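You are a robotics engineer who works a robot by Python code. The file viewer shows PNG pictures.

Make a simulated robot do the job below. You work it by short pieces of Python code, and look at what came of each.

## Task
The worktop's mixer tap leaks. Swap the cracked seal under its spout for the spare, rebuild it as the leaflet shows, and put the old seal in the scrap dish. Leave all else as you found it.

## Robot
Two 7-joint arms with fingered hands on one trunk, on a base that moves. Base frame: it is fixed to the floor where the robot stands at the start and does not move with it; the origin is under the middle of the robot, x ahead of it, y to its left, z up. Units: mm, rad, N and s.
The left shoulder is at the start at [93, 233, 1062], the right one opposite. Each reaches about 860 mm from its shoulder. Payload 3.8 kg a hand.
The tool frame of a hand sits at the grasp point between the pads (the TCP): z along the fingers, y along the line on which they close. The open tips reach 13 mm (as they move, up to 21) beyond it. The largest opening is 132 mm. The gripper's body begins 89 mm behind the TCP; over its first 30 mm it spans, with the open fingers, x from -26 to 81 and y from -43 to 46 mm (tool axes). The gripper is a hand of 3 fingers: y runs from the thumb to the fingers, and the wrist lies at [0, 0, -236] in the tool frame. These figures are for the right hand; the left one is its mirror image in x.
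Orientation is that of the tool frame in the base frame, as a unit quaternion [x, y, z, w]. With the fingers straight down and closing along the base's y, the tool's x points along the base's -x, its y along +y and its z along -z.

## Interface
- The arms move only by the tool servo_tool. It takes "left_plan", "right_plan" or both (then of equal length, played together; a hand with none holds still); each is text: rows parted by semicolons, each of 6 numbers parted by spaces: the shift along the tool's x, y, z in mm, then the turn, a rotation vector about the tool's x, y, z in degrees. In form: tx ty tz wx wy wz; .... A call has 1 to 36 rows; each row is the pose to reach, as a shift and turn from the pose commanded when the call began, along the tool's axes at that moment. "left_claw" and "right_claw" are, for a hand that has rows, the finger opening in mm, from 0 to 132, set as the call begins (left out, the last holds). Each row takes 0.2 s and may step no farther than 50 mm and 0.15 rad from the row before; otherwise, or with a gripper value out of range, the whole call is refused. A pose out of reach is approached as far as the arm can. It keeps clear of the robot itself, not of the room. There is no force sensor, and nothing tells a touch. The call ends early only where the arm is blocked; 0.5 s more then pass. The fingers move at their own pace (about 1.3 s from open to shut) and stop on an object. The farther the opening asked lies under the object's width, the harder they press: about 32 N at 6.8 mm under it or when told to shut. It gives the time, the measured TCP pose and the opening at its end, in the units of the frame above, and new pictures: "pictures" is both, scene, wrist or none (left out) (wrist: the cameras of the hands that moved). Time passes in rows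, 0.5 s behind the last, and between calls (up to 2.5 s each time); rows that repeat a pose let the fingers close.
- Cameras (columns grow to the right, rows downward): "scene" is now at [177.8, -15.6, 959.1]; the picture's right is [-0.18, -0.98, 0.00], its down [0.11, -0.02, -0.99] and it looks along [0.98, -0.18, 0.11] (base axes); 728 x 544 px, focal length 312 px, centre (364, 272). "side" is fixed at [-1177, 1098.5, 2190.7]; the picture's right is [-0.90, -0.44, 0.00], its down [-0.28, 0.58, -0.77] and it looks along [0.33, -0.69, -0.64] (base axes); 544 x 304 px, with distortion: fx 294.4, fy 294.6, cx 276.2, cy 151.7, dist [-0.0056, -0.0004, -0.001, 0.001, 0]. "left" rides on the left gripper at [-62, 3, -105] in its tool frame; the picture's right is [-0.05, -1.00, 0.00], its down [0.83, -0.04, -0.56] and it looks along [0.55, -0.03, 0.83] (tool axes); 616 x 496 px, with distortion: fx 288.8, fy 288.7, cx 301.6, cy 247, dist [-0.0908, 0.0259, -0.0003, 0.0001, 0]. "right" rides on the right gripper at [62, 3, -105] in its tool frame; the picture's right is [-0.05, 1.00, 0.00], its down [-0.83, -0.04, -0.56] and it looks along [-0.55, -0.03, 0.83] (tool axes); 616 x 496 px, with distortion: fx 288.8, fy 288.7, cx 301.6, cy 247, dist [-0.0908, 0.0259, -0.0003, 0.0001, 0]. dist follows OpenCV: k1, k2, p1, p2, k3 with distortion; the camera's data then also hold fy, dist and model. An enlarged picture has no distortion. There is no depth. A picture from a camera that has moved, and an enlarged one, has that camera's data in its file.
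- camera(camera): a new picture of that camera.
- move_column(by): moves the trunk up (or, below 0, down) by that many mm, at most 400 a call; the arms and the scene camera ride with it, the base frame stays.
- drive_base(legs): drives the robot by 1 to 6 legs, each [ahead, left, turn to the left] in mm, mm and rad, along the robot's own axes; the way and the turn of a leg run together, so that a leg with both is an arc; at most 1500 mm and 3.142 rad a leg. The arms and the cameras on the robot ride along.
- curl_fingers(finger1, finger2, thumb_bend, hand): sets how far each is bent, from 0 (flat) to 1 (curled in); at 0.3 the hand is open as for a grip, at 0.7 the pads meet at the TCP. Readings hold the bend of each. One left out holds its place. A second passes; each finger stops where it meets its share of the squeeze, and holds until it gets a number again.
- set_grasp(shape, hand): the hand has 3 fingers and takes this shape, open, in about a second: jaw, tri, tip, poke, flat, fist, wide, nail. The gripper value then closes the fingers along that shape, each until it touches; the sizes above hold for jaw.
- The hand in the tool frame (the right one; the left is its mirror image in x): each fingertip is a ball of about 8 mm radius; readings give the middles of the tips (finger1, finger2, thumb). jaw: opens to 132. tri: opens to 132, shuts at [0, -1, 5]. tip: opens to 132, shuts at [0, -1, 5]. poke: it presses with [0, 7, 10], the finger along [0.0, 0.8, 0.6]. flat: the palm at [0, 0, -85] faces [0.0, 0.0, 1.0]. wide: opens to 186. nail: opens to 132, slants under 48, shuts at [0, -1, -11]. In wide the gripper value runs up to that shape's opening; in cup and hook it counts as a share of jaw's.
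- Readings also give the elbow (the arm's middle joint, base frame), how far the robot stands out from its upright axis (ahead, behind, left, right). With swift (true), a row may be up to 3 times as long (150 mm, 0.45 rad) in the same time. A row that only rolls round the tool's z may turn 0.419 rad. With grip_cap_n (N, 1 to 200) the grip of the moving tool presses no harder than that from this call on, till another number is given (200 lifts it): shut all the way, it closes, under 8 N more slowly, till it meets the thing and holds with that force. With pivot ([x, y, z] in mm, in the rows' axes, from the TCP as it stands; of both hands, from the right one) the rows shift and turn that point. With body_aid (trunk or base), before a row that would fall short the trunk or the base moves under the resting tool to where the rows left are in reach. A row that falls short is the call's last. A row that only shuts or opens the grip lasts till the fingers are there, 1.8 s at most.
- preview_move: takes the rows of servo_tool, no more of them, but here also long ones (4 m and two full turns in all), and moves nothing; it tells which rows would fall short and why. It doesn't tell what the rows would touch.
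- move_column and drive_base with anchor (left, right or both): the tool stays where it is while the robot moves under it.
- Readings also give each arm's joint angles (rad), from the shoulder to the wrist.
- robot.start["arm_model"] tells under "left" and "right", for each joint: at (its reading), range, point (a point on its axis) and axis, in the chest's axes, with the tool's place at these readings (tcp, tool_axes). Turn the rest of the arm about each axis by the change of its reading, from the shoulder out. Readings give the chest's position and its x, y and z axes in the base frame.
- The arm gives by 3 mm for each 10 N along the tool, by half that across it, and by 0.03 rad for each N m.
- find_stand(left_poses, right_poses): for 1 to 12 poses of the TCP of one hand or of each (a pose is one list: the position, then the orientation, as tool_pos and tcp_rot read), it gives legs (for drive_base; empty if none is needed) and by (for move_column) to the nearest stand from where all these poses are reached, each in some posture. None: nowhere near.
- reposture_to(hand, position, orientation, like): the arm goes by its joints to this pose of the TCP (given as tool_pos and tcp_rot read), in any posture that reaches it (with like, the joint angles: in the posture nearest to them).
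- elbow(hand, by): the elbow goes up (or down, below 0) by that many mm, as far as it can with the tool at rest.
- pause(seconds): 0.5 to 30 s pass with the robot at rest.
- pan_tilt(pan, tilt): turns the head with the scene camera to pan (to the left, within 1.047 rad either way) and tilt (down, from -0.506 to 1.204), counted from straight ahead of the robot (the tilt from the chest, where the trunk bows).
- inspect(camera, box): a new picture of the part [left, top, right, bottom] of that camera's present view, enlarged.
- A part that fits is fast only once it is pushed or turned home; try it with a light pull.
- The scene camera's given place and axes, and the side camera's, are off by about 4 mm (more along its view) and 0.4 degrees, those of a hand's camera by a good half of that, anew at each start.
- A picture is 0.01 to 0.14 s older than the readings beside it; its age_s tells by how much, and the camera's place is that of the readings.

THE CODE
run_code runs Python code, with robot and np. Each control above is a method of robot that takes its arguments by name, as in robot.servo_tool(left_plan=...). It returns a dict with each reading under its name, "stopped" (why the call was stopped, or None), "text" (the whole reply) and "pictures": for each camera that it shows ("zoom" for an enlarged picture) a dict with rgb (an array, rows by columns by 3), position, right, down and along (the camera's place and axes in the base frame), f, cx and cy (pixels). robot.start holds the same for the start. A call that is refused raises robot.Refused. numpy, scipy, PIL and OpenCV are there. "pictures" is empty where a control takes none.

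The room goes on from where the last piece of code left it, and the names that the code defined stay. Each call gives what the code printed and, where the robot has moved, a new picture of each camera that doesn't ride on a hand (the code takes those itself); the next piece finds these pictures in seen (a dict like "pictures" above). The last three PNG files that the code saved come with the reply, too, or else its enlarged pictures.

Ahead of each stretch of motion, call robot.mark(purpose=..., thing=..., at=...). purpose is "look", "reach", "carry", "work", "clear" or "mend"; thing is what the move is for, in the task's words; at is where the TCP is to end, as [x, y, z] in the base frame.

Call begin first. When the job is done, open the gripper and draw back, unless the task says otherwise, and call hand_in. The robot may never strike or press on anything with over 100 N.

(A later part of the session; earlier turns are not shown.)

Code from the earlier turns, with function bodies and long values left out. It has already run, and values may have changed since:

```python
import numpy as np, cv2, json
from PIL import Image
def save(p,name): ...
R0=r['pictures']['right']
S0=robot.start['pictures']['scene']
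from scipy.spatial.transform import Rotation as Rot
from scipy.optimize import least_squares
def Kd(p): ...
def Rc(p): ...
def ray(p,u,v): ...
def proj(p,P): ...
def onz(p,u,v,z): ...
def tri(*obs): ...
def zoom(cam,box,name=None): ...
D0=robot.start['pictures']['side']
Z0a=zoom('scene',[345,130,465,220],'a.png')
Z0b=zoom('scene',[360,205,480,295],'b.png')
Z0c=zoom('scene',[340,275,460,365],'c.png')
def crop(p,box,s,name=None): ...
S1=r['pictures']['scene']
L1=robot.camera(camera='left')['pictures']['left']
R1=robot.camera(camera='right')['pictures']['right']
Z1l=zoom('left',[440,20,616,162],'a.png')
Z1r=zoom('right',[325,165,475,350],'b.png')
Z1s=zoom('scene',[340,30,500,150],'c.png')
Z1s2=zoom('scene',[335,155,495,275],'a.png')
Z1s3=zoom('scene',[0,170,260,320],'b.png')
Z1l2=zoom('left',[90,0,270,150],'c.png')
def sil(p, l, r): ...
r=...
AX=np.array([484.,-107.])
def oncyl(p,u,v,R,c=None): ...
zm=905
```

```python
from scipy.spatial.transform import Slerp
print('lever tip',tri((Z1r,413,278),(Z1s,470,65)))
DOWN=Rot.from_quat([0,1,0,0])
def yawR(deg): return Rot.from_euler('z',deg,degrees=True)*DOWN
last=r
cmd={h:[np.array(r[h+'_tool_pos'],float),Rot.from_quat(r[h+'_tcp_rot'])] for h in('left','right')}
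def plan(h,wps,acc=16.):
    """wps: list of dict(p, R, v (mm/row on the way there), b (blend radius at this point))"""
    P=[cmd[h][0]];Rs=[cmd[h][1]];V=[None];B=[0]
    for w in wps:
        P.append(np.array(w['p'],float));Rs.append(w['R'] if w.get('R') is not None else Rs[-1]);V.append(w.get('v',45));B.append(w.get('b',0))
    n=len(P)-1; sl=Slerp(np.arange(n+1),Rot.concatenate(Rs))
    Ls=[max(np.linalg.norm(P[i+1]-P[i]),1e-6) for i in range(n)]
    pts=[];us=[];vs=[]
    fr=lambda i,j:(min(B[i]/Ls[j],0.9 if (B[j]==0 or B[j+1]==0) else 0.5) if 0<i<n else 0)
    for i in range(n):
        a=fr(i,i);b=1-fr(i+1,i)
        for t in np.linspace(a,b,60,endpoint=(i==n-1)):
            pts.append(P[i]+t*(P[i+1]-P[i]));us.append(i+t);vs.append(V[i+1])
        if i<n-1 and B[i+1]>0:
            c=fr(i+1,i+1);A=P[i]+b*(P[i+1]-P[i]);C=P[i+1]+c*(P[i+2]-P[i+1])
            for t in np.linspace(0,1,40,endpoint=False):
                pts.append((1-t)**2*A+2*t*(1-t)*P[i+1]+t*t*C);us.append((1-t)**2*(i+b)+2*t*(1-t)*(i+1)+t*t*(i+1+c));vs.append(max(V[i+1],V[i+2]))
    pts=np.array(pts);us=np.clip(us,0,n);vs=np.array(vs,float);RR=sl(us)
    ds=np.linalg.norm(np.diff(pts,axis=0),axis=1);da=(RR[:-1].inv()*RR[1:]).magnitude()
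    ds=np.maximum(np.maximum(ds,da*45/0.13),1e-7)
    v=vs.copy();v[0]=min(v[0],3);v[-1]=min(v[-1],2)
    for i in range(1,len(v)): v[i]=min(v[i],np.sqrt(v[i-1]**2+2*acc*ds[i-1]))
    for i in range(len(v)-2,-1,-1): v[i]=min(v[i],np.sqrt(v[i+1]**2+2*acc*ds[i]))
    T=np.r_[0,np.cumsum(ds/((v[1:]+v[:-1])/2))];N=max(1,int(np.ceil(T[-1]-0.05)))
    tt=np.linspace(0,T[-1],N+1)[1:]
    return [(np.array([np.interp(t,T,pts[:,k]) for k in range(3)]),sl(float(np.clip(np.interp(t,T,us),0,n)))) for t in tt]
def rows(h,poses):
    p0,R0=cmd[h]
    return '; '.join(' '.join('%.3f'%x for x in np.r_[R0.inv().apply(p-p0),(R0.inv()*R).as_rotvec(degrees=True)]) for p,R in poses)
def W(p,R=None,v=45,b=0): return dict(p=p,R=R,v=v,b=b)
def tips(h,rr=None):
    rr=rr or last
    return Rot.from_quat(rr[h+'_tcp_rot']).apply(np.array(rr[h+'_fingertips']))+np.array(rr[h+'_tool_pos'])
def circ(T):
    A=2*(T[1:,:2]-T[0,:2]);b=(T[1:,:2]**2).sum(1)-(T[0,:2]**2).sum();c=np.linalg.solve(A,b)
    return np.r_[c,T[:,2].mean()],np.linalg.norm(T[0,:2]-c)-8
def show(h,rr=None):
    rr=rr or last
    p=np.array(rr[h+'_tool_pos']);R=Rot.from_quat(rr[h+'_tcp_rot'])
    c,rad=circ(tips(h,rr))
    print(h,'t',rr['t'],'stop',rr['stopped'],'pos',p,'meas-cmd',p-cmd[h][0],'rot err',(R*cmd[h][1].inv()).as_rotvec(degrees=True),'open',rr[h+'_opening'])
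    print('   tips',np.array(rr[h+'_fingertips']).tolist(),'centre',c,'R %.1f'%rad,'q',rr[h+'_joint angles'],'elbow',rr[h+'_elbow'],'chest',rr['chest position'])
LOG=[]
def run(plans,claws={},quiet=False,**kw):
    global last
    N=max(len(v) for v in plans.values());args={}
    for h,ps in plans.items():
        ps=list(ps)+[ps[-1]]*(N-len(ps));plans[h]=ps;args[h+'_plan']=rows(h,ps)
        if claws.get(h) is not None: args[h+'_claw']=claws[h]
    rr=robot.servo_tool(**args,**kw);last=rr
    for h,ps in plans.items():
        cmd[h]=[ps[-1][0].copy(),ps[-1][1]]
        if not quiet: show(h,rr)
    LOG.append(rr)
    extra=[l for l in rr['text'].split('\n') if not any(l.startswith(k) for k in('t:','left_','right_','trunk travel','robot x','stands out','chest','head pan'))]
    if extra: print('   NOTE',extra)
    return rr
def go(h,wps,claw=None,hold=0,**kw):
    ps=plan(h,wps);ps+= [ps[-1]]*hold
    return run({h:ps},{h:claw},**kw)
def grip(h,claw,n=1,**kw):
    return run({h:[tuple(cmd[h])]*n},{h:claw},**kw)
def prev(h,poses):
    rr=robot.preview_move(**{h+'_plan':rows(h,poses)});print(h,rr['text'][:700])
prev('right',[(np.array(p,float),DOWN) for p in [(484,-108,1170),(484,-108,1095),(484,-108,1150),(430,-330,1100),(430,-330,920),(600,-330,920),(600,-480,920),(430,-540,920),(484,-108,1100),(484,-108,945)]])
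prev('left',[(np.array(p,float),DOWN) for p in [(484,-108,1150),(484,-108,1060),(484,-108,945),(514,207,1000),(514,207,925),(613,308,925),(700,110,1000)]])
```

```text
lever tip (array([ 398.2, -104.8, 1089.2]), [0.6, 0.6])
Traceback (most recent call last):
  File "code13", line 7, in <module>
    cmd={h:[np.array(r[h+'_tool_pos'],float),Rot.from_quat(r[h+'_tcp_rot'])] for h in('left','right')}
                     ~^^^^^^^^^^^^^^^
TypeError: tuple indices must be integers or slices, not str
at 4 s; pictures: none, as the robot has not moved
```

```python
last=robot.camera(camera='scene'); print(last.keys())
cmd={'left':[np.array([425.8,105.8,1219.8]),DOWN],'right':[np.array([294.1,-229.2,1190.5]),DOWN]}
def plan(h,wps,acc=16.):
    P=[cmd[h][0]];Rs=[cmd[h][1]];V=[None];B=[0]
    for w in wps:
        P.append(np.array(w['p'],float));Rs.append(w['R'] if w.get('R') is not None else Rs[-1]);V.append(w.get('v',45));B.append(w.get('b',0))
    n=len(P)-1; sl=Slerp(np.arange(n+1),Rot.concatenate(Rs))
    Ls=[max(np.linalg.norm(P[i+1]-P[i]),1e-6) for i in range(n)]
    pts=[];us=[];vs=[]
    fr=lambda i,j:(min(B[i]/Ls[j],0.9 if (B[j]==0 or B[j+1]==0) else 0.5) if 0<i<n else 0)
    for i in range(n):
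        a=fr(i,i);b=1-fr(i+1,i)
        for t in np.linspace(a,b,60,endpoint=(i==n-1)):
            pts.append(P[i]+t*(P[i+1]-P[i]));us.append(i+t);vs.append(V[i+1])
        if i<n-1 and B[i+1]>0:
            c=fr(i+1,i+1);A=P[i]+b*(P[i+1]-P[i]);C=P[i+1]+c*(P[i+2]-P[i+1])
            for t in np.linspace(0,1,40,endpoint=False):
                pts.append((1-t)**2*A+2*t*(1-t)*P[i+1]+t*t*C);us.append((1-t)**2*(i+b)+2*t*(1-t)*(i+1)+t*t*(i+1+c));vs.append(max(V[i+1],V[i+2]))
    pts=np.array(pts);us=np.clip(us,0,n);vs=np.array(vs,float);RR=sl(us)
    ds=np.linalg.norm(np.diff(pts,axis=0),axis=1);da=(RR[:-1].inv()*RR[1:]).magnitude()
    ds=np.maximum(np.maximum(ds,da*45/0.13),1e-7)
    v=vs.copy();v[0]=min(v[0],3);v[-1]=min(v[-1],2)
    for i in range(1,len(v)): v[i]=min(v[i],np.sqrt(v[i-1]**2+2*acc*ds[i-1]))
    for i in range(len(v)-2,-1,-1): v[i]=min(v[i],np.sqrt(v[i+1]**2+2*acc*ds[i]))
    T=np.r_[0,np.cumsum(ds/((v[1:]+v[:-1])/2))];N=max(1,int(np.ceil(T[-1]-0.05)))
    tt=np.linspace(0,T[-1],N+1)[1:]
    return [(np.array([np.interp(t,T,pts[:,k]) for k in range(3)]),sl(float(np.clip(np.interp(t,T,us),0,n)))) for t in tt]
def rows(h,poses):
    p0,R0=cmd[h]
    return '; '.join(' '.join('%.3f'%x for x in np.r_[R0.inv().apply(p-p0),(R0.inv()*R).as_rotvec(degrees=True)]) for p,R in poses)
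def W(p,R=None,v=45,b=0): return dict(p=p,R=R,v=v,b=b)
def tips(h,rr=None):
    rr=rr or last
    return Rot.from_quat(rr[h+'_tcp_rot']).apply(np.array(rr[h+'_fingertips']))+np.array(rr[h+'_tool_pos'])
def circ(T):
    A=2*(T[1:,:2]-T[0,:2]);b=(T[1:,:2]**2).sum(1)-(T[0,:2]**2).sum();c=np.linalg.solve(A,b)
    return np.r_[c,T[:,2].mean()],np.linalg.norm(T[0,:2]-c)-8
def show(h,rr=None):
    rr=rr or last
    p=np.array(rr[h+'_tool_pos']);R=Rot.from_quat(rr[h+'_tcp_rot'])
    c,rad=circ(tips(h,rr))
    print(h,'t',rr['t'],'stop',rr['stopped'],'pos',p,'meas-cmd',p-cmd[h][0],'rot err',(R*cmd[h][1].inv()).as_rotvec(degrees=True),'open',rr[h+'_opening'])
    print('   tips',np.array(rr[h+'_fingertips']).tolist(),'centre',c,'R %.1f'%rad,'q',rr[h+'_joint angles'],'elbow',rr[h+'_elbow'],'chest',rr['chest position'])
LOG=[]
def run(plans,claws={},quiet=False,**kw):
    global last
    N=max(len(v) for v in plans.values());args={}
    for h,ps in plans.items():
        ps=list(ps)+[ps[-1]]*(N-len(ps));plans[h]=ps;args[h+'_plan']=rows(h,ps)
        if claws.get(h) is not None: args[h+'_claw']=claws[h]
    rr=robot.servo_tool(**args,**kw);last=rr
    for h,ps in plans.items():
        cmd[h]=[ps[-1][0].copy(),ps[-1][1]]
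        if not quiet: show(h,rr)
    LOG.append(rr)
    extra=[l for l in rr['text'].split('\n') if not any(l.startswith(k) for k in('t:','left_','right_','trunk travel','robot x','stands out','chest','head pan'))]
    if extra: print('   NOTE',extra)
    return rr
def go(h,wps,claw=None,hold=0,**kw):
    ps=plan(h,wps);ps+= [ps[-1]]*hold
    return run({h:ps},{h:claw},**kw)
def grip(h,claw,n=1,**kw):
    return run({h:[tuple(cmd[h])]*n},{h:claw},**kw)
def prev(h,poses):
    rr=robot.preview_move(**{h+'_plan':rows(h,poses)});print(h,rr['text'][:900])
prev('right',[(np.array(p,float),DOWN) for p in [(484,-108,1170),(484,-108,1095),(484,-108,1150),(430,-330,1100),(430,-330,920),(600,-330,920),(600,-480,920),(430,-540,920),(484,-108,1100),(484,-108,945)]])
prev('left',[(np.array(p,float),DOWN) for p in [(484,-108,1150),(484,-108,1060),(484,-108,945),(514,207,1000),(514,207,925),(613,308,925),(700,110,1000)]])
```

```text
dict_keys(['stopped', 'text', 'taken', 'pictures'])
right right hand would fall short: row 1, 2, 3, 4, 6, 7, 8, 9, 10 (row 1: joint 2 at its end (1 is at the shoulder); short by 134.0 mm and 0.0 rad; another posture of the arm reaches the last pose; with body_aid the robot looks for a place from which the rows are in reach)
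right fingertips at the last pose, as now bent (base frame): [[471.0, -33.0, 940.0], [495.0, -33.0, 940.0], [483.0, -182.0, 941.0]]
left left hand would fall short: row 7 (row 7: the arm is stretched; short by 117.0 mm and 0.0 rad; no clear posture reaches the last pose from here; it does with the base 100.0 mm ahead and 0.0 to the left and the trunk moved by -150.0; it does with the tool turned by [0.0, -0.524, 0.0] rad about the base axes; with body_aid the robot looks for a place from which the rows are in reach)
left fingertips at the last pose, as now bent (base frame): [[712.0, 184.0, 996.0], [688.0, 184.0, 996.0], [700.0, 35.0, 997.0]]
at 4 s; pictures: scene, side
```

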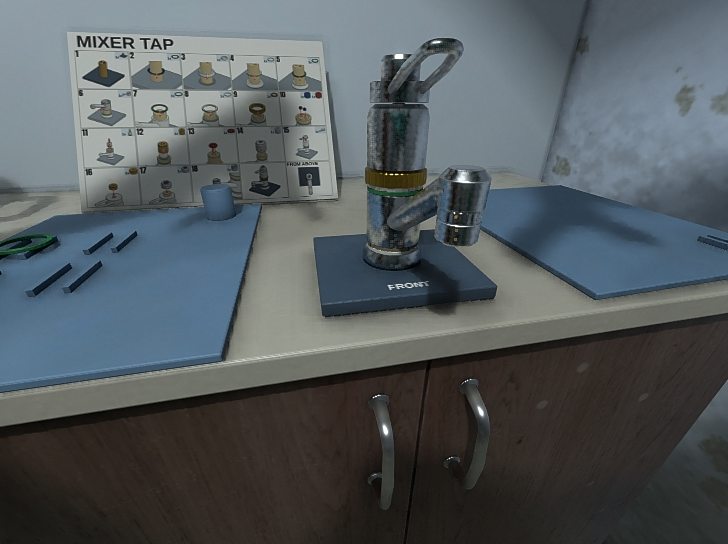

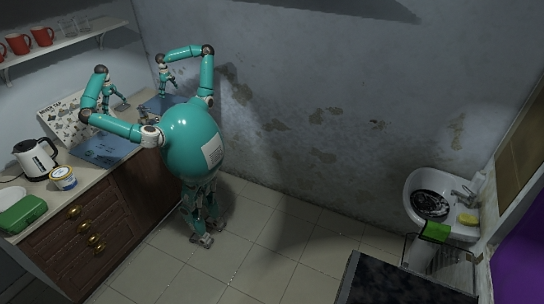

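```python
AM=robot.start['arm_model']
CH=(np.array([-11.9,-0.5,1178.2]),np.array([[0.9881,0,-0.1539],[0,1,0],[0.1539,0,0.9881]]).T)
def fk(h,q,ch=None):
    ch=ch or CH
    m=AM[h];Rm=np.eye(3);t=np.zeros(3);pts=[]
    for i in range(7):
        a=np.array(m['axis'][i]);a=a/np.linalg.norm(a);p=np.array(m['point'][i])
        pts.append(Rm@p+t)
        Ri=Rot.from_rotvec(a*(q[i]-m['at'][i])).as_matrix()
        t=t+Rm@(p-Ri@p);Rm=Rm@Ri
    P=Rm@np.array(m['tcp'])+t;Rt=Rm@np.array(m['tool_axes']).T
    return ch[0]+ch[1]@P,Rot.from_matrix(ch[1]@Rt),np.array([ch[0]+ch[1]@x for x in pts])
print(fk('right',[0.113,2.564,0.504,2.026,-0.536,1.405,2.262])[0],fk('right',[0.113,2.564,0.504,2.026,-0.536,1.405,2.262])[2])
print(fk('left',[1.958,0.873,-0.981,1.527,-1.208,2.011,-0.351])[0])
def ik(h,p,R,q0,ch=None,w=0.01):
    rg=np.array(AM[h]['range']);q0=np.clip(q0,rg[:,0]+1e-3,rg[:,1]-1e-3)
    def f(q):
        P,Rt,_=fk(h,q,ch);return np.r_[P-p,300*(Rt*R.inv()).as_rotvec(),w*(q-q0)]
    s=least_squares(f,q0,bounds=(rg[:,0],rg[:,1]),max_nfev=80);return s.x,np.linalg.norm(s.fun[:6])
print('wall corner',tri((S0,545,329),(S1,541,178)),onz(S1,541,180,900))
rng=np.random.default_rng(0)
def family(h,p,R,n=25,ch=None):
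    rg=np.array(AM[h]['range']);out=[]
    for k in range(n):
        q,e=ik(h,np.array(p,float),R,rng.uniform(rg[:,0],rg[:,1]),ch)
        if e<1: out.append((q,fk(h,q,ch)[2][3]))
    out.sort(key=lambda x:x[1][2])
    for q,e in out: print('  ',q,e.round())
for p in [(484,-108,1150),(484,-108,945),(480,-420,920)]:
    print(p);family('right',p,DOWN,16)
```

```text
[ 293.19 -228.89 1190.09] [[   7.86 -174.4  1175.12]
 [  10.15 -243.39 1174.84]
 [  15.68 -296.29 1255.67]
 [  54.36 -406.95 1450.73]
 [ 139.53 -355.94 1460.07]
 [ 293.2  -228.56 1426.49]
 [ 293.15 -228.65 1371.48]]
[ 425.98  105.81 1219.63]
wall corner (array([ 836.8, -566.2,  908.1]), [1.3, 1.3]) [ 851.46 -578.47  900.  ]
(484, -108, 1150)
   [ 1.76  0.77 -0.9   1.43  1.68 -2.01 -0.48] [ 334. -333. 1258.]
   [ 1.76  0.77 -0.9   1.43  1.68 -2.01 -0.48] [ 334. -333. 1258.]
   [ 1.97  0.87 -1.27  1.43 -1.24  1.78  2.61] [ 313. -343. 1316.]
   [ 2.58 -0.33  2.32  1.42 -1.98 -1.68 -2.03] [ 208.   -1. 1341.]
   [ 2.63 -0.29  2.43  1.42 -2.05 -1.62 -2.  ] [ 204.   -8. 1358.]
   [ 2.67 -0.24  2.52  1.42  1.03  1.57  1.17] [ 200.  -15. 1372.]
   [ 2.69 -0.22  2.57  1.42 -2.15 -1.54 -1.96] [ 198.  -19. 1379.]
   [ 2.53  0.77 -2.23  1.43 -0.62  1.32  2.27] [ 247. -284. 1438.]
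(484, -108, 945)
   [ 1.19  0.55 -0.65  1.6  -2.01  2.01  2.59] [ 317. -328. 1067.]
   [ 1.21  0.58 -0.69  1.6   1.16 -1.98 -0.54] [ 318. -333. 1075.]
   [ 1.48  0.78 -1.13  1.62  1.49 -1.63 -0.45] [ 328. -363. 1166.]
   [ 1.54  0.81 -1.23  1.62 -1.59  1.56  2.7 ] [ 329. -364. 1185.]
   [ 1.9   0.83 -1.77  1.62  1.87 -1.2  -0.5 ] [ 325. -341. 1281.]
   [ 2.18  0.72 -2.19  1.61 -0.93  0.92  2.49] [ 314. -290. 1347.]
(480, -420, 920)
   [ 0.89  1.2  -0.54  1.52  1.35 -1.73 -1.17] [ 197. -508. 1116.]
   [ 1.61 -0.04  1.69  1.54  1.78  1.68  0.4 ] [ 339. -158. 1129.]
   [ 1.66 -0.03  1.76  1.54  1.74  1.63  0.39] [ 341. -156. 1142.]
   [1.99 0.13 2.27 1.53 1.35 1.22 0.4 ] [ 344. -171. 1251.]
   [ 1.81  1.4  -1.98  1.54  1.92 -1.12 -1.21] [ 215. -490. 1277.]
   [-1.13  2.55  0.79  1.35 -0.9   1.02  1.75] [ 218. -444. 1298.]
   [-1.1   2.57  0.74  1.35 -0.87  1.    1.74] [ 219. -441. 1301.]
   [2.14 0.3  2.54 1.53 1.07 0.99 0.5 ] [ 335. -207. 1307.]
at 4 s; pictures: none, as the robot has not moved
```

```python
print('wall foot',onz(R0,157,0,0),onz(R0,184,120,0),onz(R1,178,20,0),onz(R1,197,112,0),onz(L1,470,165,0),onz(L1,425,275,0))
print('wall corner line',tri((S1,580,20),(S0,535,170)))
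for p,u,v in [(S1,541,178),(S1,586,5),(S0,545,329),(S0,527,40)]:
    o,w=ray(p,u,v);print(o+w*(950-o[0])/w[0])
print('side cam wall foot',onz(D0,228,178,0),onz(D0,400,243,0))
q0=np.array([0.113,2.564,0.504,2.026,-0.536,1.405,2.262]);q1=np.array([1.97,0.87,-1.27,1.43,-1.24,1.78,2.61])
for t in np.linspace(0,1,11):
    P,R,pts=fk('right',q0+t*(q1-q0));print(round(t,1),P.round(),pts[3].round(),pts[5].round())
Image.fromarray(seen['side']['rgb']).resize((1088,608)).save('a.png')
```

```text
wall foot [  27.09 -681.96    0.  ] [ 401.47 -686.42    0.  ] [  67.25 -674.98    0.  ] [ 390.13 -676.16    0.  ] [ 114.23 -717.69    0.  ] [-562.61 -687.86    0.  ]
wall corner line (array([ 504.6, -283.7, 1126.4]), [4.7, 4.7])
[ 950.   -661.3   881.06]
[ 950.   -659.37 1245.18]
[ 950.   -662.84  899.39]
[ 950.   -664.66 1776.5 ]
side cam wall foot [ 233.8  -652.59    0.  ] [-1502.92  -631.83     0.  ]
0.0 [ 293. -229. 1190.] [  54. -407. 1451.] [ 293. -229. 1426.]
0.1 [ 313. -278. 1220.] [  29. -455. 1419.] [ 285. -305. 1453.]
0.2 [ 328. -320. 1231.] [  21. -496. 1378.] [ 283. -375. 1456.]
0.3 [ 346. -347. 1224.] [  32. -526. 1333.] [ 293. -428. 1440.]
0.4 [ 370. -355. 1207.] [  61. -543. 1291.] [ 320. -458. 1413.]
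0.5 [ 399. -341. 1185.] [ 105. -545. 1258.] [ 361. -458. 1386.]
0.6 [ 428. -307. 1165.] [ 158. -531. 1239.] [ 408. -428. 1367.]
0.7 [ 452. -259. 1151.] [ 211. -502. 1237.] [ 451. -371. 1359.]
0.8 [ 469. -205. 1143.] [ 259. -459. 1251.] [ 482. -293. 1362.]
0.9 [ 479. -154. 1142.] [ 294. -405. 1279.] [ 493. -203. 1373.]
1.0 [ 485. -111. 1149.] [ 313. -343. 1316.] [ 485. -109. 1386.]
at 4 s; pictures: a.png
```

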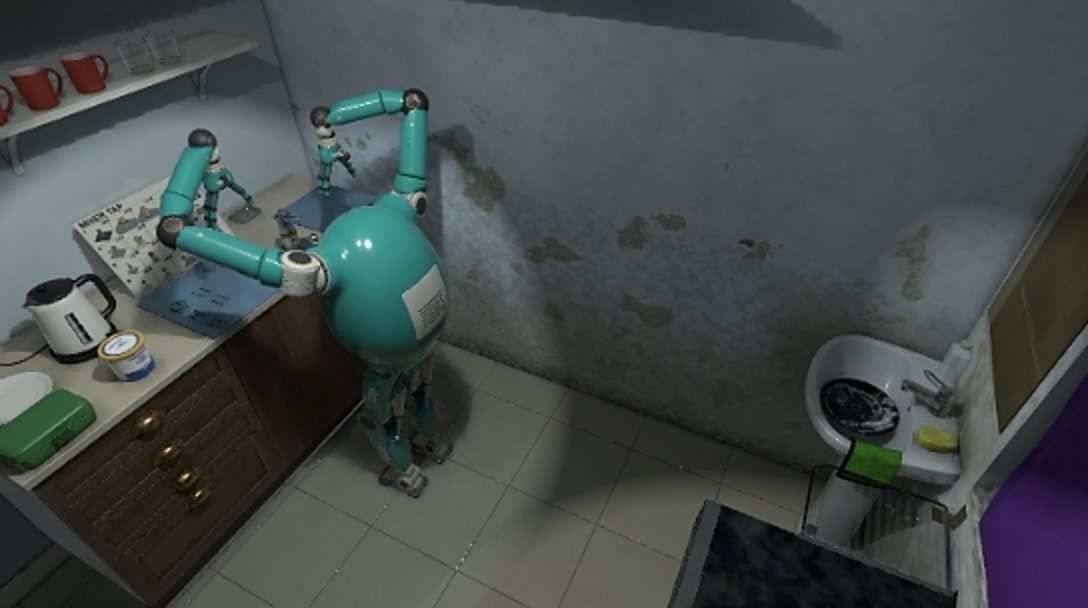

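```python
robot.mark(purpose='reach',thing='cap of the tap',at=[484,-108,1097])
last=robot.reposture_to(hand='right',position=[484,-108,1170],orientation=[0,1,0,0],like=[2.15,0.87,-1.5,1.4,-1.1,1.7,2.55])
cmd['right']=[np.array([484,-108,1170.]),DOWN];show('right');show('left');print(last['text'][-300:])
A_s=robot.camera(camera='scene')['pictures']['scene']
A_r=robot.camera(camera='right')['pictures']['right'];save(A_r,'a.png')
A_l=robot.camera(camera='left')['pictures']['left'];save(A_l,'b.png')
print(A_s['position'],A_s['along'])
```

```text
right t 8.9 stop None pos [ 483.2 -108.5 1169.8] meas-cmd [-0.8 -0.5 -0.2] rot err [-0.23 -0.11  0.  ] open 131.9
   tips [[11.8, 73.6, 5.5], [-12.4, 73.7, 5.2], [-0.3, -74.7, 3.8]] centre [ 483.82 -108.55 1164.87] R 66.7 q [2.138, 0.887, -1.485, 1.396, -1.091, 1.695, 2.541] elbow [296.0, -335.1, 1355.5] chest [-11.8, -0.4, 1178.0]
left t 8.9 stop None pos [ 425.1  105.8 1220.7] meas-cmd [-0.7  0.   0.9] rot err [ 0.    0.11 -0.11] open 131.8
   tips [[-11.9, 74.0, 4.9], [11.9, 74.2, 4.3], [0.4, -75.6, 4.2]] centre [ 424.47  105.53 1216.23] R 67.3 q [1.962, 0.874, -0.979, 1.527, -1.206, 2.012, -0.351] elbow [312.5, 345.1, 1322.6] chest [-11.8, -0.4, 1178.0]
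[296.0, -335.1, 1355.5]
trunk travel left (down, up): [-475.0, 7.0]
robot x, y, heading: [-2.4, 1.4, 0.0]
stands out: [534.0, 280.0, 419.0, 407.0]
chest position: [-11.8, -0.4, 1178.0]
chest axes: [[0.9879, 0.0, -0.1551], [0.0, 1.0, -0.0001], [0.1551, 0.0001, 0.9879]]
head pan, tilt: [-0.201, 0.497]
[ 198.3  -18.4 1060.8] [ 0.86 -0.18 -0.48]
at 9 s; pictures: scene, side, a.png, b.png
```

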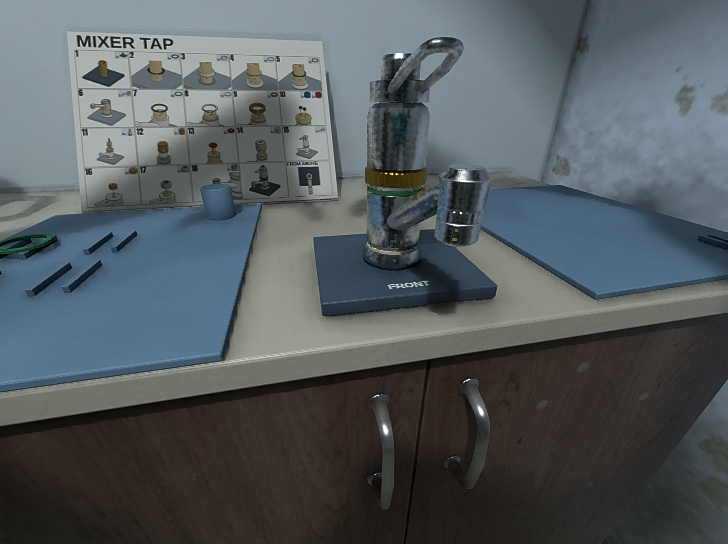

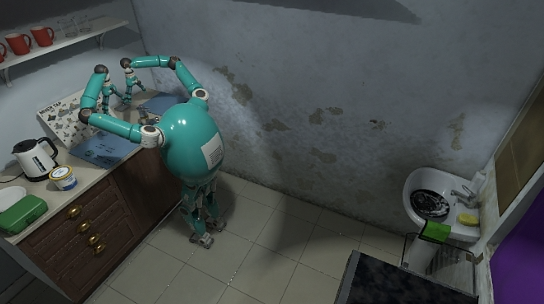

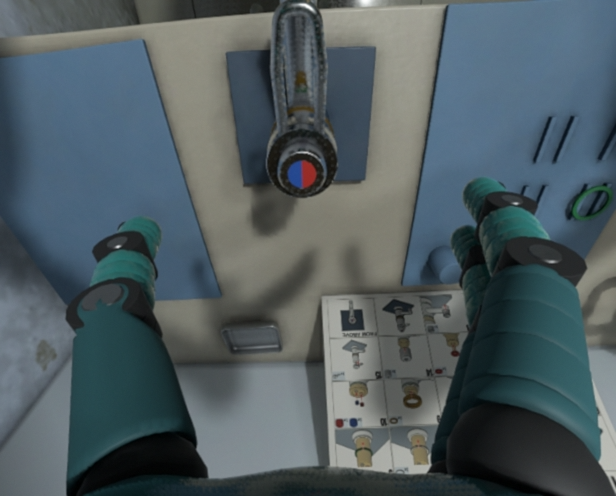

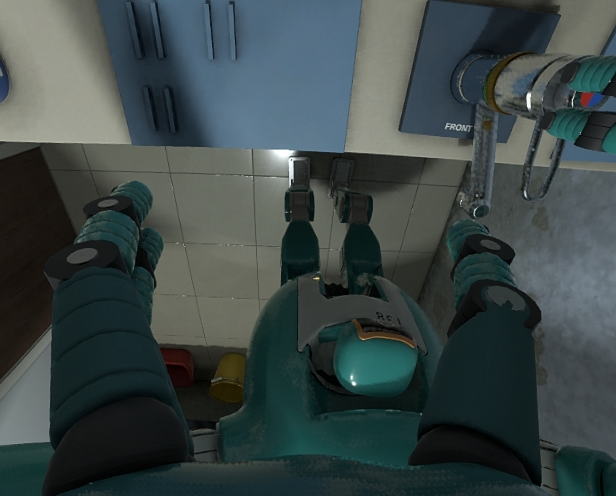

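```python
Z2r=zoom('right',[250,125,355,210],'a.png')
red=np.array(Z2r['rgb']).astype(int)
def blobc(p,cond):
    im=p['rgb'].astype(int);m=cond(im[...,0],im[...,1],im[...,2]).astype(np.uint8)
    m=cv2.morphologyEx(m,cv2.MORPH_CLOSE,np.ones((7,7),np.uint8))
    cs,_=cv2.findContours(m,cv2.RETR_EXTERNAL,cv2.CHAIN_APPROX_NONE);c=max(cs,key=cv2.contourArea);return cv2.fitEllipse(c)
rb=lambda R,G,B:((R>G*1.8)&(R>B*1.8)&(R>60))|((B>R*2)&(B>G*1.55)&(B>60))
e1=blobc(Z2r,rb);e2=blobc(Z1r,rb);e3=blobc(Z1l,rb);print(e1,e2,e3)
print(tri((Z2r,*e1[0]),(Z1r,*e2[0])),tri((Z2r,*e1[0]),(Z1r,*e2[0]),(Z1l,*e3[0])))
last=robot.pan_tilt(pan=-0.2,tilt=0.25)
go('right',[W((484,-108,1128),v=25)],claw=56,hold=1)
Z2s=zoom('scene',[335,75,475,190],'b.png')
Z2r2=zoom('right',[215,130,415,290],'c.png')
```

```text
((304.30181884765625, 292.59539794921875), (156.44009399414062, 161.36680603027344), 91.66593933105469) ((364.9282531738281, 456.2994384765625), (27.743486404418945, 46.087528228759766), 76.8380126953125) ((539.5762329101562, 251.32333374023438), (63.413673400878906, 112.97773742675781), 46.13467025756836)
(array([ 484.7, -107.9, 1094.7]), [0.2, 0.2]) (array([ 483.8, -108.5, 1096.5]), [0.7, 0.9, 0.8])
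right t 11.3 stop None pos [ 486.7 -106.8 1129.9] meas-cmd [2.7 1.2 1.9] rot err [-0.11 -0.11  0.11] open 73.5
   tips [[12.4, 39.2, 4.7], [-11.7, 38.9, 5.6], [0.4, -49.3, 4.5]] centre [ 485.83 -111.11 1124.95] R 37.0 q [2.077, 0.894, -1.503, 1.47, -1.131, 1.614, 2.569] elbow [301.3, -342.3, 1339.5] chest [-11.7, -0.5, 1178.0]
   NOTE ["right joints allow a turn about the tool's z of: [0.524, -5.585]"]
at 12 s; pictures: scene, side, a.png, b.png, c.png
```

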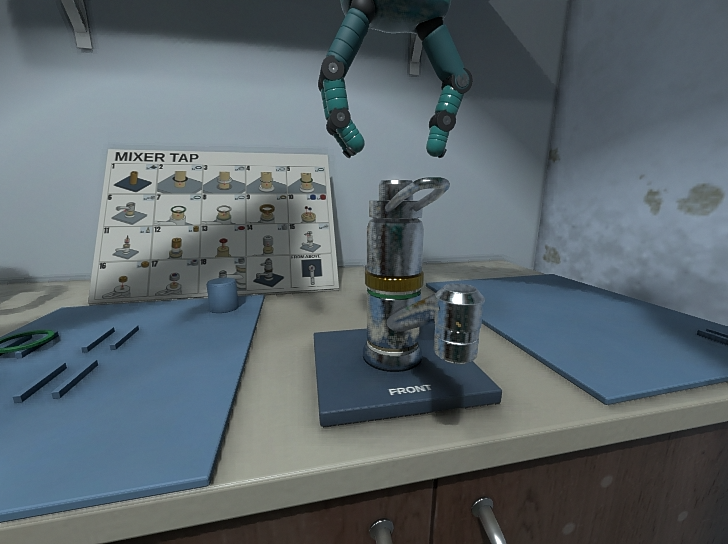

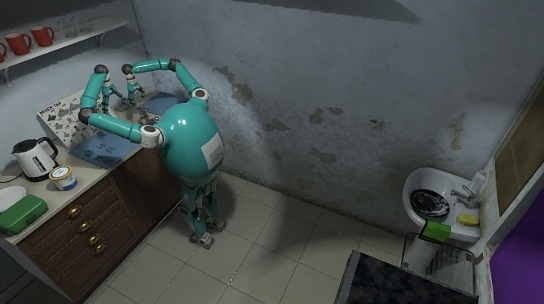

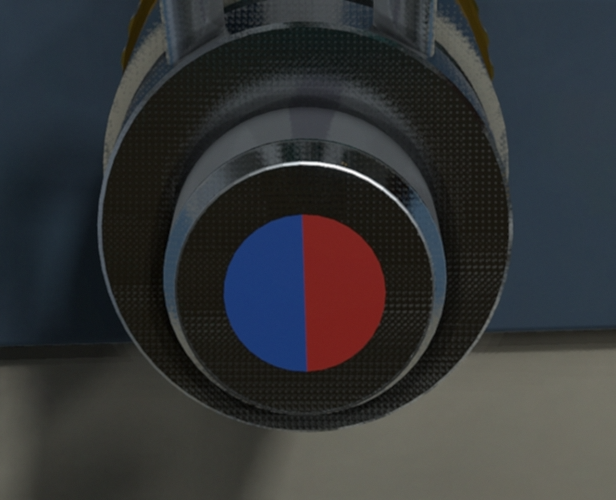

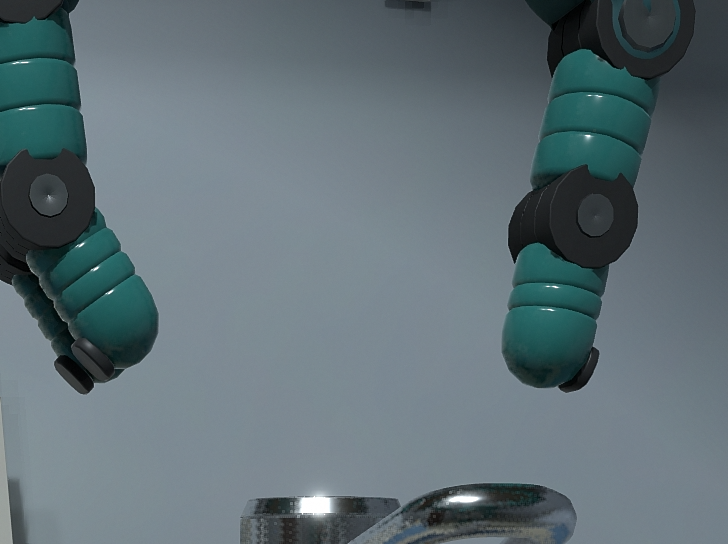

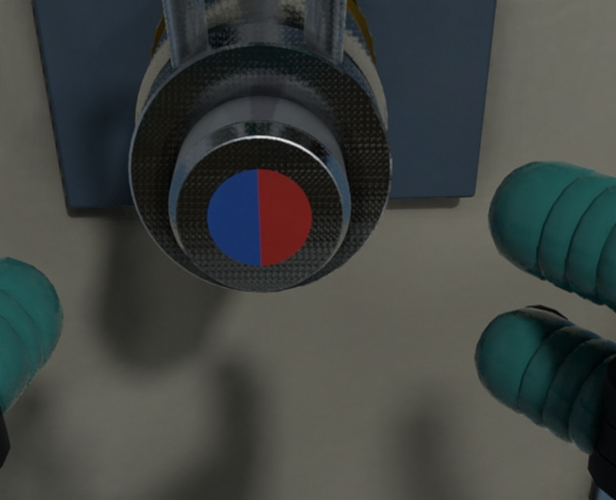

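```python
def rd(t=0.5):
    global last
    last=robot.pause(seconds=t);return last
rd();show('right')
from PIL import ImageDraw
def overlay(p,name,pts=(),circles=(),balls=(),s=1):
    im=Image.fromarray(p['rgb']).convert('RGB')
    if s!=1: im=im.resize((int(im.width*s),int(im.height*s)),Image.BICUBIC)
    d=ImageDraw.Draw(im)
    for P in pts:
        u,v=proj(p,P)[0]*s;d.line([u-5,v,u+5,v],fill='red');d.line([u,v-5,u,v+5],fill='red')
    for c in circles:
        a=np.linspace(0,2*np.pi,72);uv=proj(p,np.c_[c[0]+c[3]*np.cos(a),c[1]+c[3]*np.sin(a),np.full(72,c[2])])*s
        for u,v in uv: d.ellipse([u-0.7,v-0.7,u+0.7,v+0.7],fill='yellow')
    for P in balls:
        w=P-p['position'];w=w/np.linalg.norm(w);e1=np.cross(w,[0.3,0.2,1]);e1/=np.linalg.norm(e1);e2=np.cross(w,e1)
        a=np.linspace(0,2*np.pi,36);uv=proj(p,P+8*(np.outer(np.cos(a),e1)+np.outer(np.sin(a),e2)))*s
        for u,v in uv: d.ellipse([u-0.7,v-0.7,u+0.7,v+0.7],fill='red')
    im.save(name)
Z3s=zoom('scene',[335,115,465,215]);overlay(Z3s,'a.png',balls=tips('right'),circles=[(484.5,-108,1094.7,13.5)])
Z3r=zoom('right',[205,130,405,290]);overlay(Z3r,'b.png',balls=tips('right'),circles=[(484.5,-108,1094.7,9)])
Z3l=zoom('left',[496,50,616,147]);overlay(Z3l,'c.png',balls=tips('right'))
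e4=blobc(Z3r,rb);print(tri((Z3r,*e4[0]),(Z1r,*e2[0]),(Z2r,*e1[0])))
print(Z3s['position'],Z3r['position'],Z2r2['position'])
```

```text
right t 12.1 stop None pos [ 486.7 -106.9 1130. ] meas-cmd [2.7 1.1 2. ] rot err [-0.11 -0.11  0.11] open 51.3
   tips [[12.0, 33.4, 4.0], [-12.1, 32.8, 4.8], [-0.1, -35.1, 3.3]] centre [ 485.93 -106.84 1125.95] R 27.2 q [2.077, 0.894, -1.503, 1.468, -1.131, 1.614, 2.569] elbow [301.3, -342.3, 1339.5] chest [-11.7, -0.5, 1177.9]
(array([ 485.3, -107.7, 1094.3]), [0.5, 0.2, 0.5])
[ 200.8  -19.  1083.9] [ 423.6 -102.9 1234. ] [ 423.6 -102.9 1233.9]
at 12 s; pictures: scene, side, a.png, b.png, c.png
```

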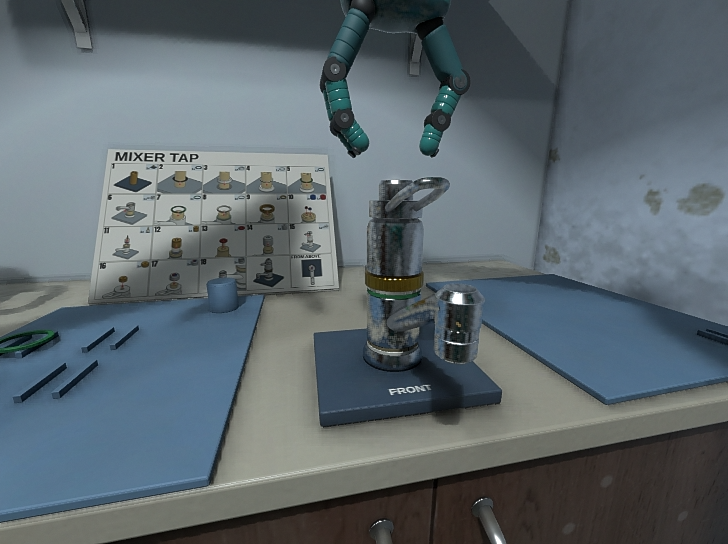

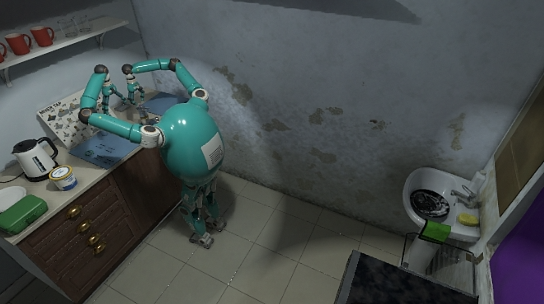

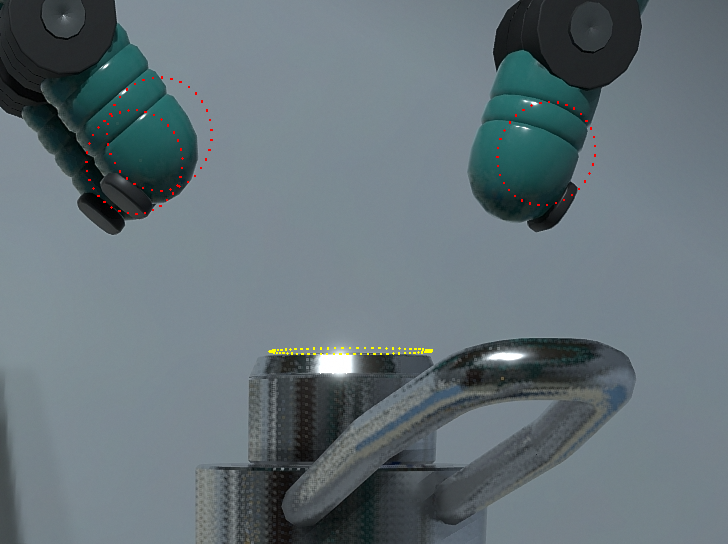

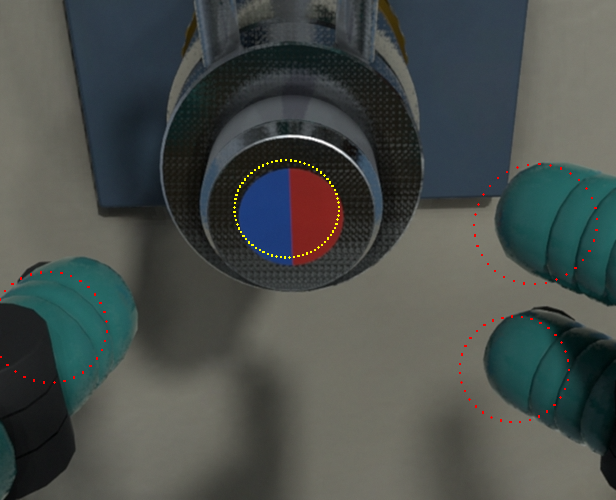

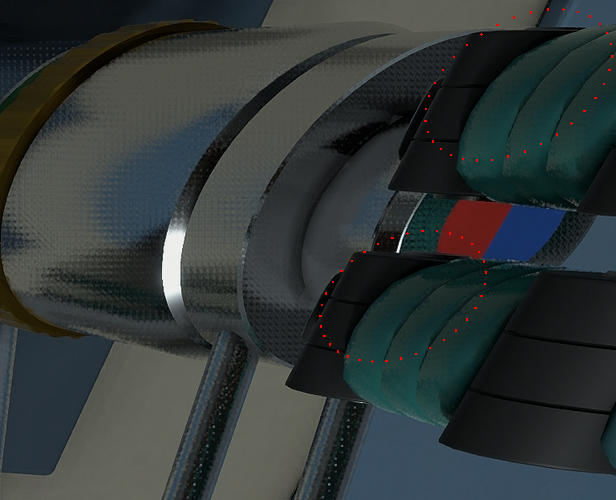

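```python
rd();show('right')
Z3s=zoom('scene',[335,115,465,215]);overlay(Z3s,'a.png',balls=tips('right'),circles=[(484.5,-108,1094.7,13.5)])
Z3r=zoom('right',[205,130,405,290]);overlay(Z3r,'b.png',balls=tips('right'),circles=[(484.5,-108,1094.7,9)])
print(last['right_bend'],last['right_tcp_rot'])
```

```text
right t 12.6 stop None pos [ 486.7 -106.9 1130.1] meas-cmd [2.7 1.1 2.1] rot err [-0.11 -0.11  0.11] open 54.9
   tips [[12.1, 35.4, 5.6], [-12.0, 35.6, 6.4], [0.9, -37.7, 4.5]] centre [ 486.96 -107.03 1124.58] R 29.6 q [2.077, 0.894, -1.503, 1.468, -1.131, 1.614, 2.569] elbow [301.3, -342.3, 1339.5] chest [-11.7, -0.5, 1177.9]
[0.53, 0.53, 0.53] [-0.001, 1.0, -0.001, 0.001]
at 13 s; pictures: scene, side, a.png, b.png
```

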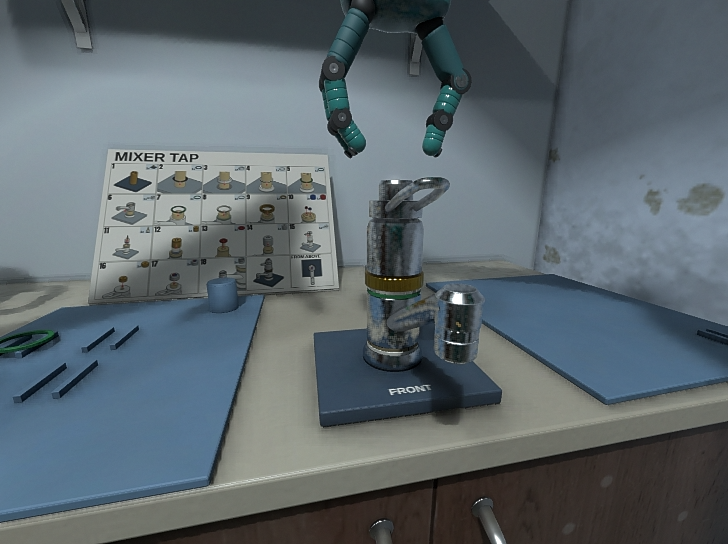

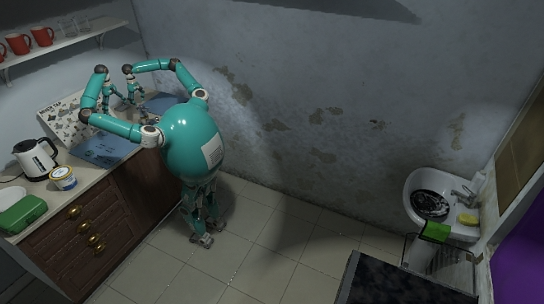

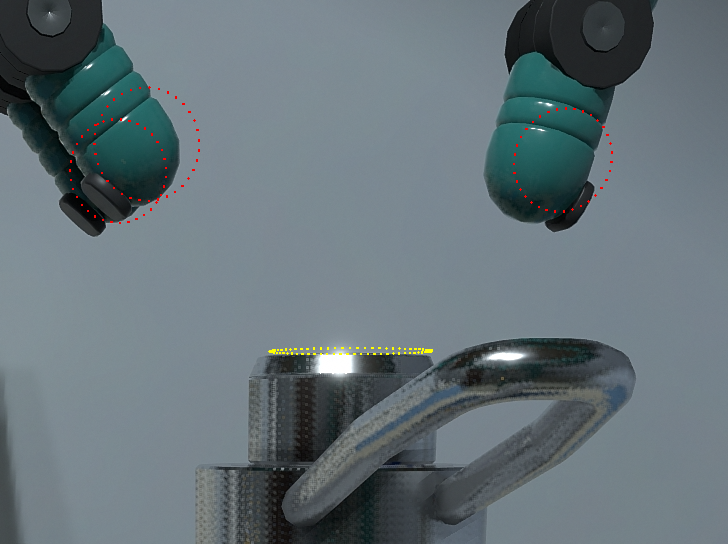

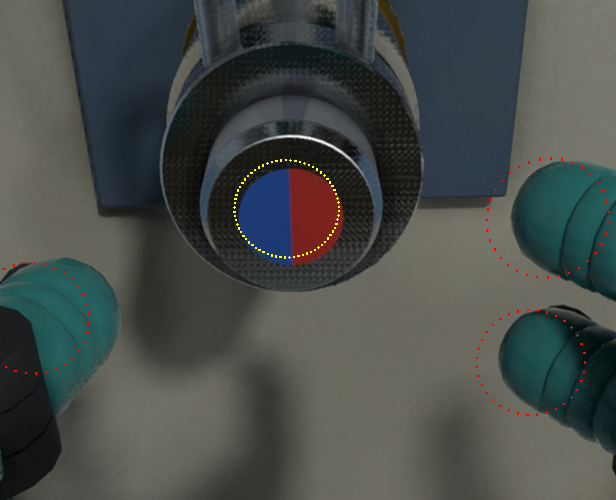

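```python
def rebase(h):
    cmd[h][0]=np.array(last[h+'_tool_pos'],float)
rebase('right')
go('right',[W((485,-110.5,1093),v=15)])
Z4s=zoom('scene',[335,140,465,240]);overlay(Z4s,'a.png',balls=tips('right'))
Z4r=zoom('right',[205,170,405,330]);overlay(Z4r,'b.png',balls=tips('right'))
```

```text
right t 13.9 stop None pos [ 482.1 -112.7 1091.8] meas-cmd [-2.9 -2.2 -1.2] rot err [-0.11 -0.11  0.  ] open 54.9
   tips [[12.1, 35.4, 5.6], [-12.0, 35.6, 6.4], [0.9, -37.7, 4.5]] centre [ 482.36 -112.83 1086.28] R 29.6 q [2.023, 0.916, -1.522, 1.55, -1.171, 1.545, 2.599] elbow [304.9, -352.9, 1324.9] chest [-11.7, -0.5, 1178.0]
   NOTE ["right joints allow a turn about the tool's z of: [0.873, -5.585]"]
at 14 s; pictures: scene, side, a.png, b.png
```

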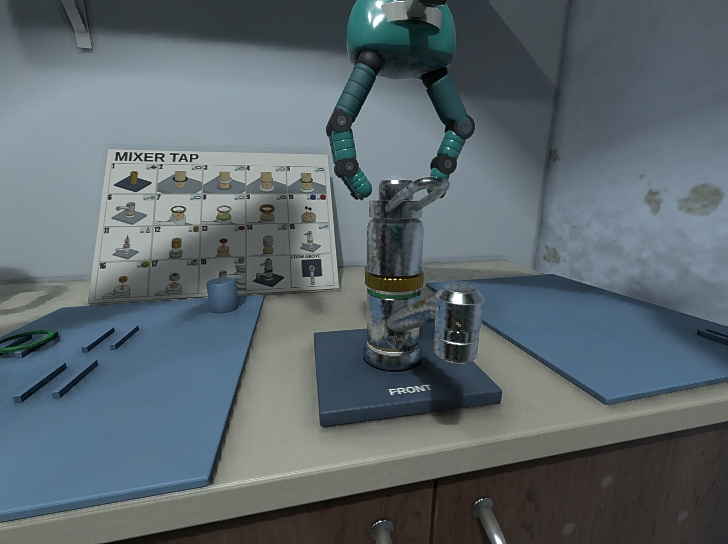

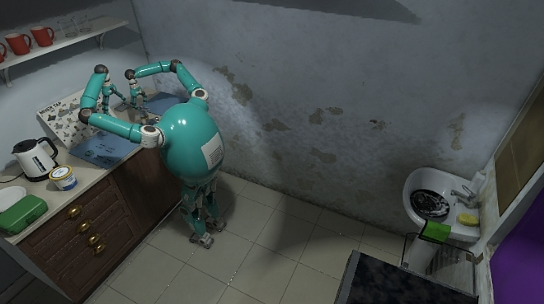

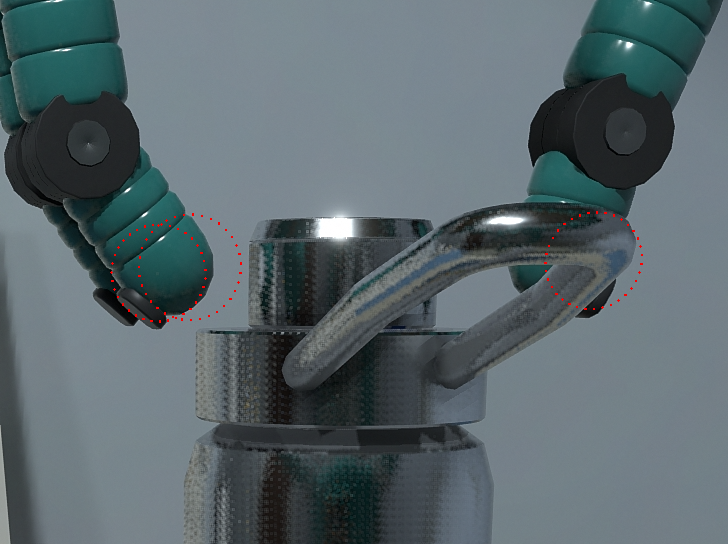

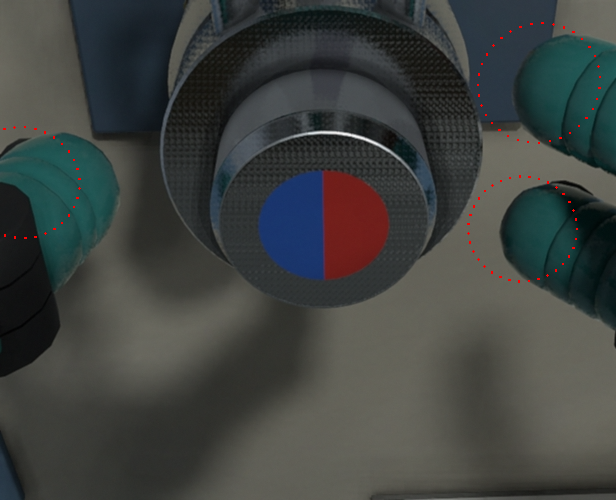

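```python
CAM={'right':(np.array([62,3,-105.]),np.array([[-0.05,1,0],[-0.83,-0.04,-0.56],[-0.55,-0.03,0.83]])),}
for p in (R0,R1,Z2r,Z3r,Z4r): print(p['position'],np.round(p['right'],4).tolist(),np.round(p['along'],4).tolist())
def edgepts(p,cond):
    im=p['rgb'].astype(int);m=cond(im[...,0],im[...,1],im[...,2]).astype(np.uint8)
    m=cv2.morphologyEx(m,cv2.MORPH_CLOSE,np.ones((7,7),np.uint8))
    cs,_=cv2.findContours(m,cv2.RETR_EXTERNAL,cv2.CHAIN_APPROX_NONE);return max(cs,key=cv2.contourArea)[:,0].astype(float)
def fitcircle(P):
    A=np.c_[2*P[:,:2],np.ones(len(P))];s=np.linalg.lstsq(A,(P[:,:2]**2).sum(1),rcond=None)[0];r=np.sqrt(s[2]+s[0]**2+s[1]**2)
    return s[0],s[1],r,np.std(np.linalg.norm(P[:,:2]-s[:2],axis=1))
for p in (Z2r,Z3r,Z4r):
    E=edgepts(p,rb)[::3];P=np.array([onz(p,u,v,1094.5) for u,v in E]);c=fitcircle(P);print(np.round(c,2),'rel to cam',np.round(np.array(c[:2])-p['position'][:2],2),'height/R',round((p['position'][2]-1094.5)/c[2],3))
for q in ([2.138,0.887,-1.485,1.396,-1.091,1.695,2.541],[2.077,0.894,-1.503,1.468,-1.131,1.614,2.569],[2.023,0.916,-1.522,1.55,-1.171,1.545,2.599]):
    P,R,_=fk('right',q);print(P,(R*DOWN.inv()).as_rotvec(degrees=True))
print(Z3s['position'],Z4s['position'],Z3s['along'],Z4s['along'])
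```

```text
[ 230.9 -224.7 1170.2] [0.0524, 0.9986, 0.0013] [0.5563, -0.0281, -0.8305]
[ 231.1 -224.6 1294.2] [0.0513, 0.9987, -0.0022] [0.5544, -0.0303, -0.8316]
[ 420.5 -104.1 1275.2] [0.0525, 0.9986, -0.004] [0.5568, -0.0327, -0.83]
[ 423.6 -102.9 1234. ] [0.0514, 0.9987, -0.0011] [0.5551, -0.0294, -0.8313]
[ 420.1 -107.4 1196.8] [0.0505, 0.9987, -0.0018] [0.5553, -0.0296, -0.8311]
[ 485.16 -108.07    9.05    0.04] rel to cam [64.66 -3.97] height/R 19.972
[ 486.01 -107.43    9.05    0.06] rel to cam [62.41 -4.53] height/R 15.411
[ 486.3  -107.3     9.      0.05] rel to cam [66.2  0.1] height/R 11.364
[ 483.52 -108.68 1170.8 ] [-0.14 -0.17 -0.02]
[ 485.77 -107.62 1129.49] [-0.07 -0.23  0.03]
[ 481.77 -112.69 1092.67] [-0.18 -0.18  0.09]
[ 200.8  -19.  1083.9] [ 200.8  -18.9 1083.9] [ 0.95 -0.19 -0.25] [ 0.95 -0.19 -0.25]
at 14 s; pictures: none, as the robot has not moved
```

```python
def chest(rr): 
    M=np.array(rr['chest axes']).T;U,_,Vt=np.linalg.svd(M);return (np.array(rr['chest position']),U@Vt)
def est(h,rr=None):
    rr=rr or last
    P,R,_=fk(h,rr[h+'_joint angles'],chest(rr));return P,R
def tips(h,rr=None):
    rr=rr or last
    P,R=est(h,rr);return R.apply(np.array(rr[h+'_fingertips']))+P
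def show(h,rr=None):
    rr=rr or last
    p=np.array(rr[h+'_tool_pos']);R=Rot.from_quat(rr[h+'_tcp_rot']);P,Rf=est(h,rr)
    c,rad=circ(tips(h,rr))
    print(h,'t',rr['t'],'stop',rr['stopped'],'cmd',cmd[h][0],'FK',P,'FK-cmd',P-cmd[h][0],'read-FK',p-P,'rot err',(Rf*cmd[h][1].inv()).as_rotvec(degrees=True),'open',rr[h+'_opening'])
    print('   tips',np.array(rr[h+'_fingertips']).tolist(),'centre',c,'R %.1f'%rad,'q',rr[h+'_joint angles'],'chest',rr['chest position'])
cmd['right'][0]=np.array([482.3,-111.6,1091.])
p=np.array([485.,-111.5,1091.7])
run({'right':[(p,DOWN)]*5},{'right':0},grip_cap_n=15)
rd();show('right')
Z5s=zoom('scene',[335,140,465,240]);overlay(Z5s,'a.png',balls=tips('right'))
Z5r=zoom('right',[205,170,405,330]);overlay(Z5r,'b.png',balls=tips('right'))
```

```text
right t 15.4 stop None cmd [ 485.  -111.5 1091.7] FK [ 484.84 -111.51 1093.  ] FK-cmd [-0.16 -0.01  1.3 ] read-FK [ 1.26 -0.09 -0.2 ] rot err [-0.06 -0.15  0.18] open 23.4
   tips [[11.7, 19.2, 4.9], [-12.1, 19.4, 5.8], [0.0, -21.0, 3.4]] centre [ 485.2 -110.6 1088.3] R 13.9 q [2.023, 0.909, -1.52, 1.534, -1.171, 1.548, 2.59] chest [-11.7, -0.5, 1177.9]
   NOTE ["right joints allow a turn about the tool's z of: [0.873, -5.585]"]
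right t 15.9 stop None cmd [ 485.  -111.5 1091.7] FK [ 485.09 -111.01 1093.06] FK-cmd [0.09 0.49 1.36] read-FK [ 1.01 -0.49 -0.46] rot err [ 0.03 -0.22  0.06] open 23.7
   tips [[12.3, 18.4, 5.1], [-11.2, 19.2, 6.1], [0.0, -21.0, 3.4]] centre [ 485.18 -110.36 1088.2 ] R 13.6 q [2.023, 0.909, -1.52, 1.534, -1.171, 1.546, 2.592] chest [-11.7, -0.4, 1177.9]
at 16 s; pictures: scene, side, a.png, b.png
```

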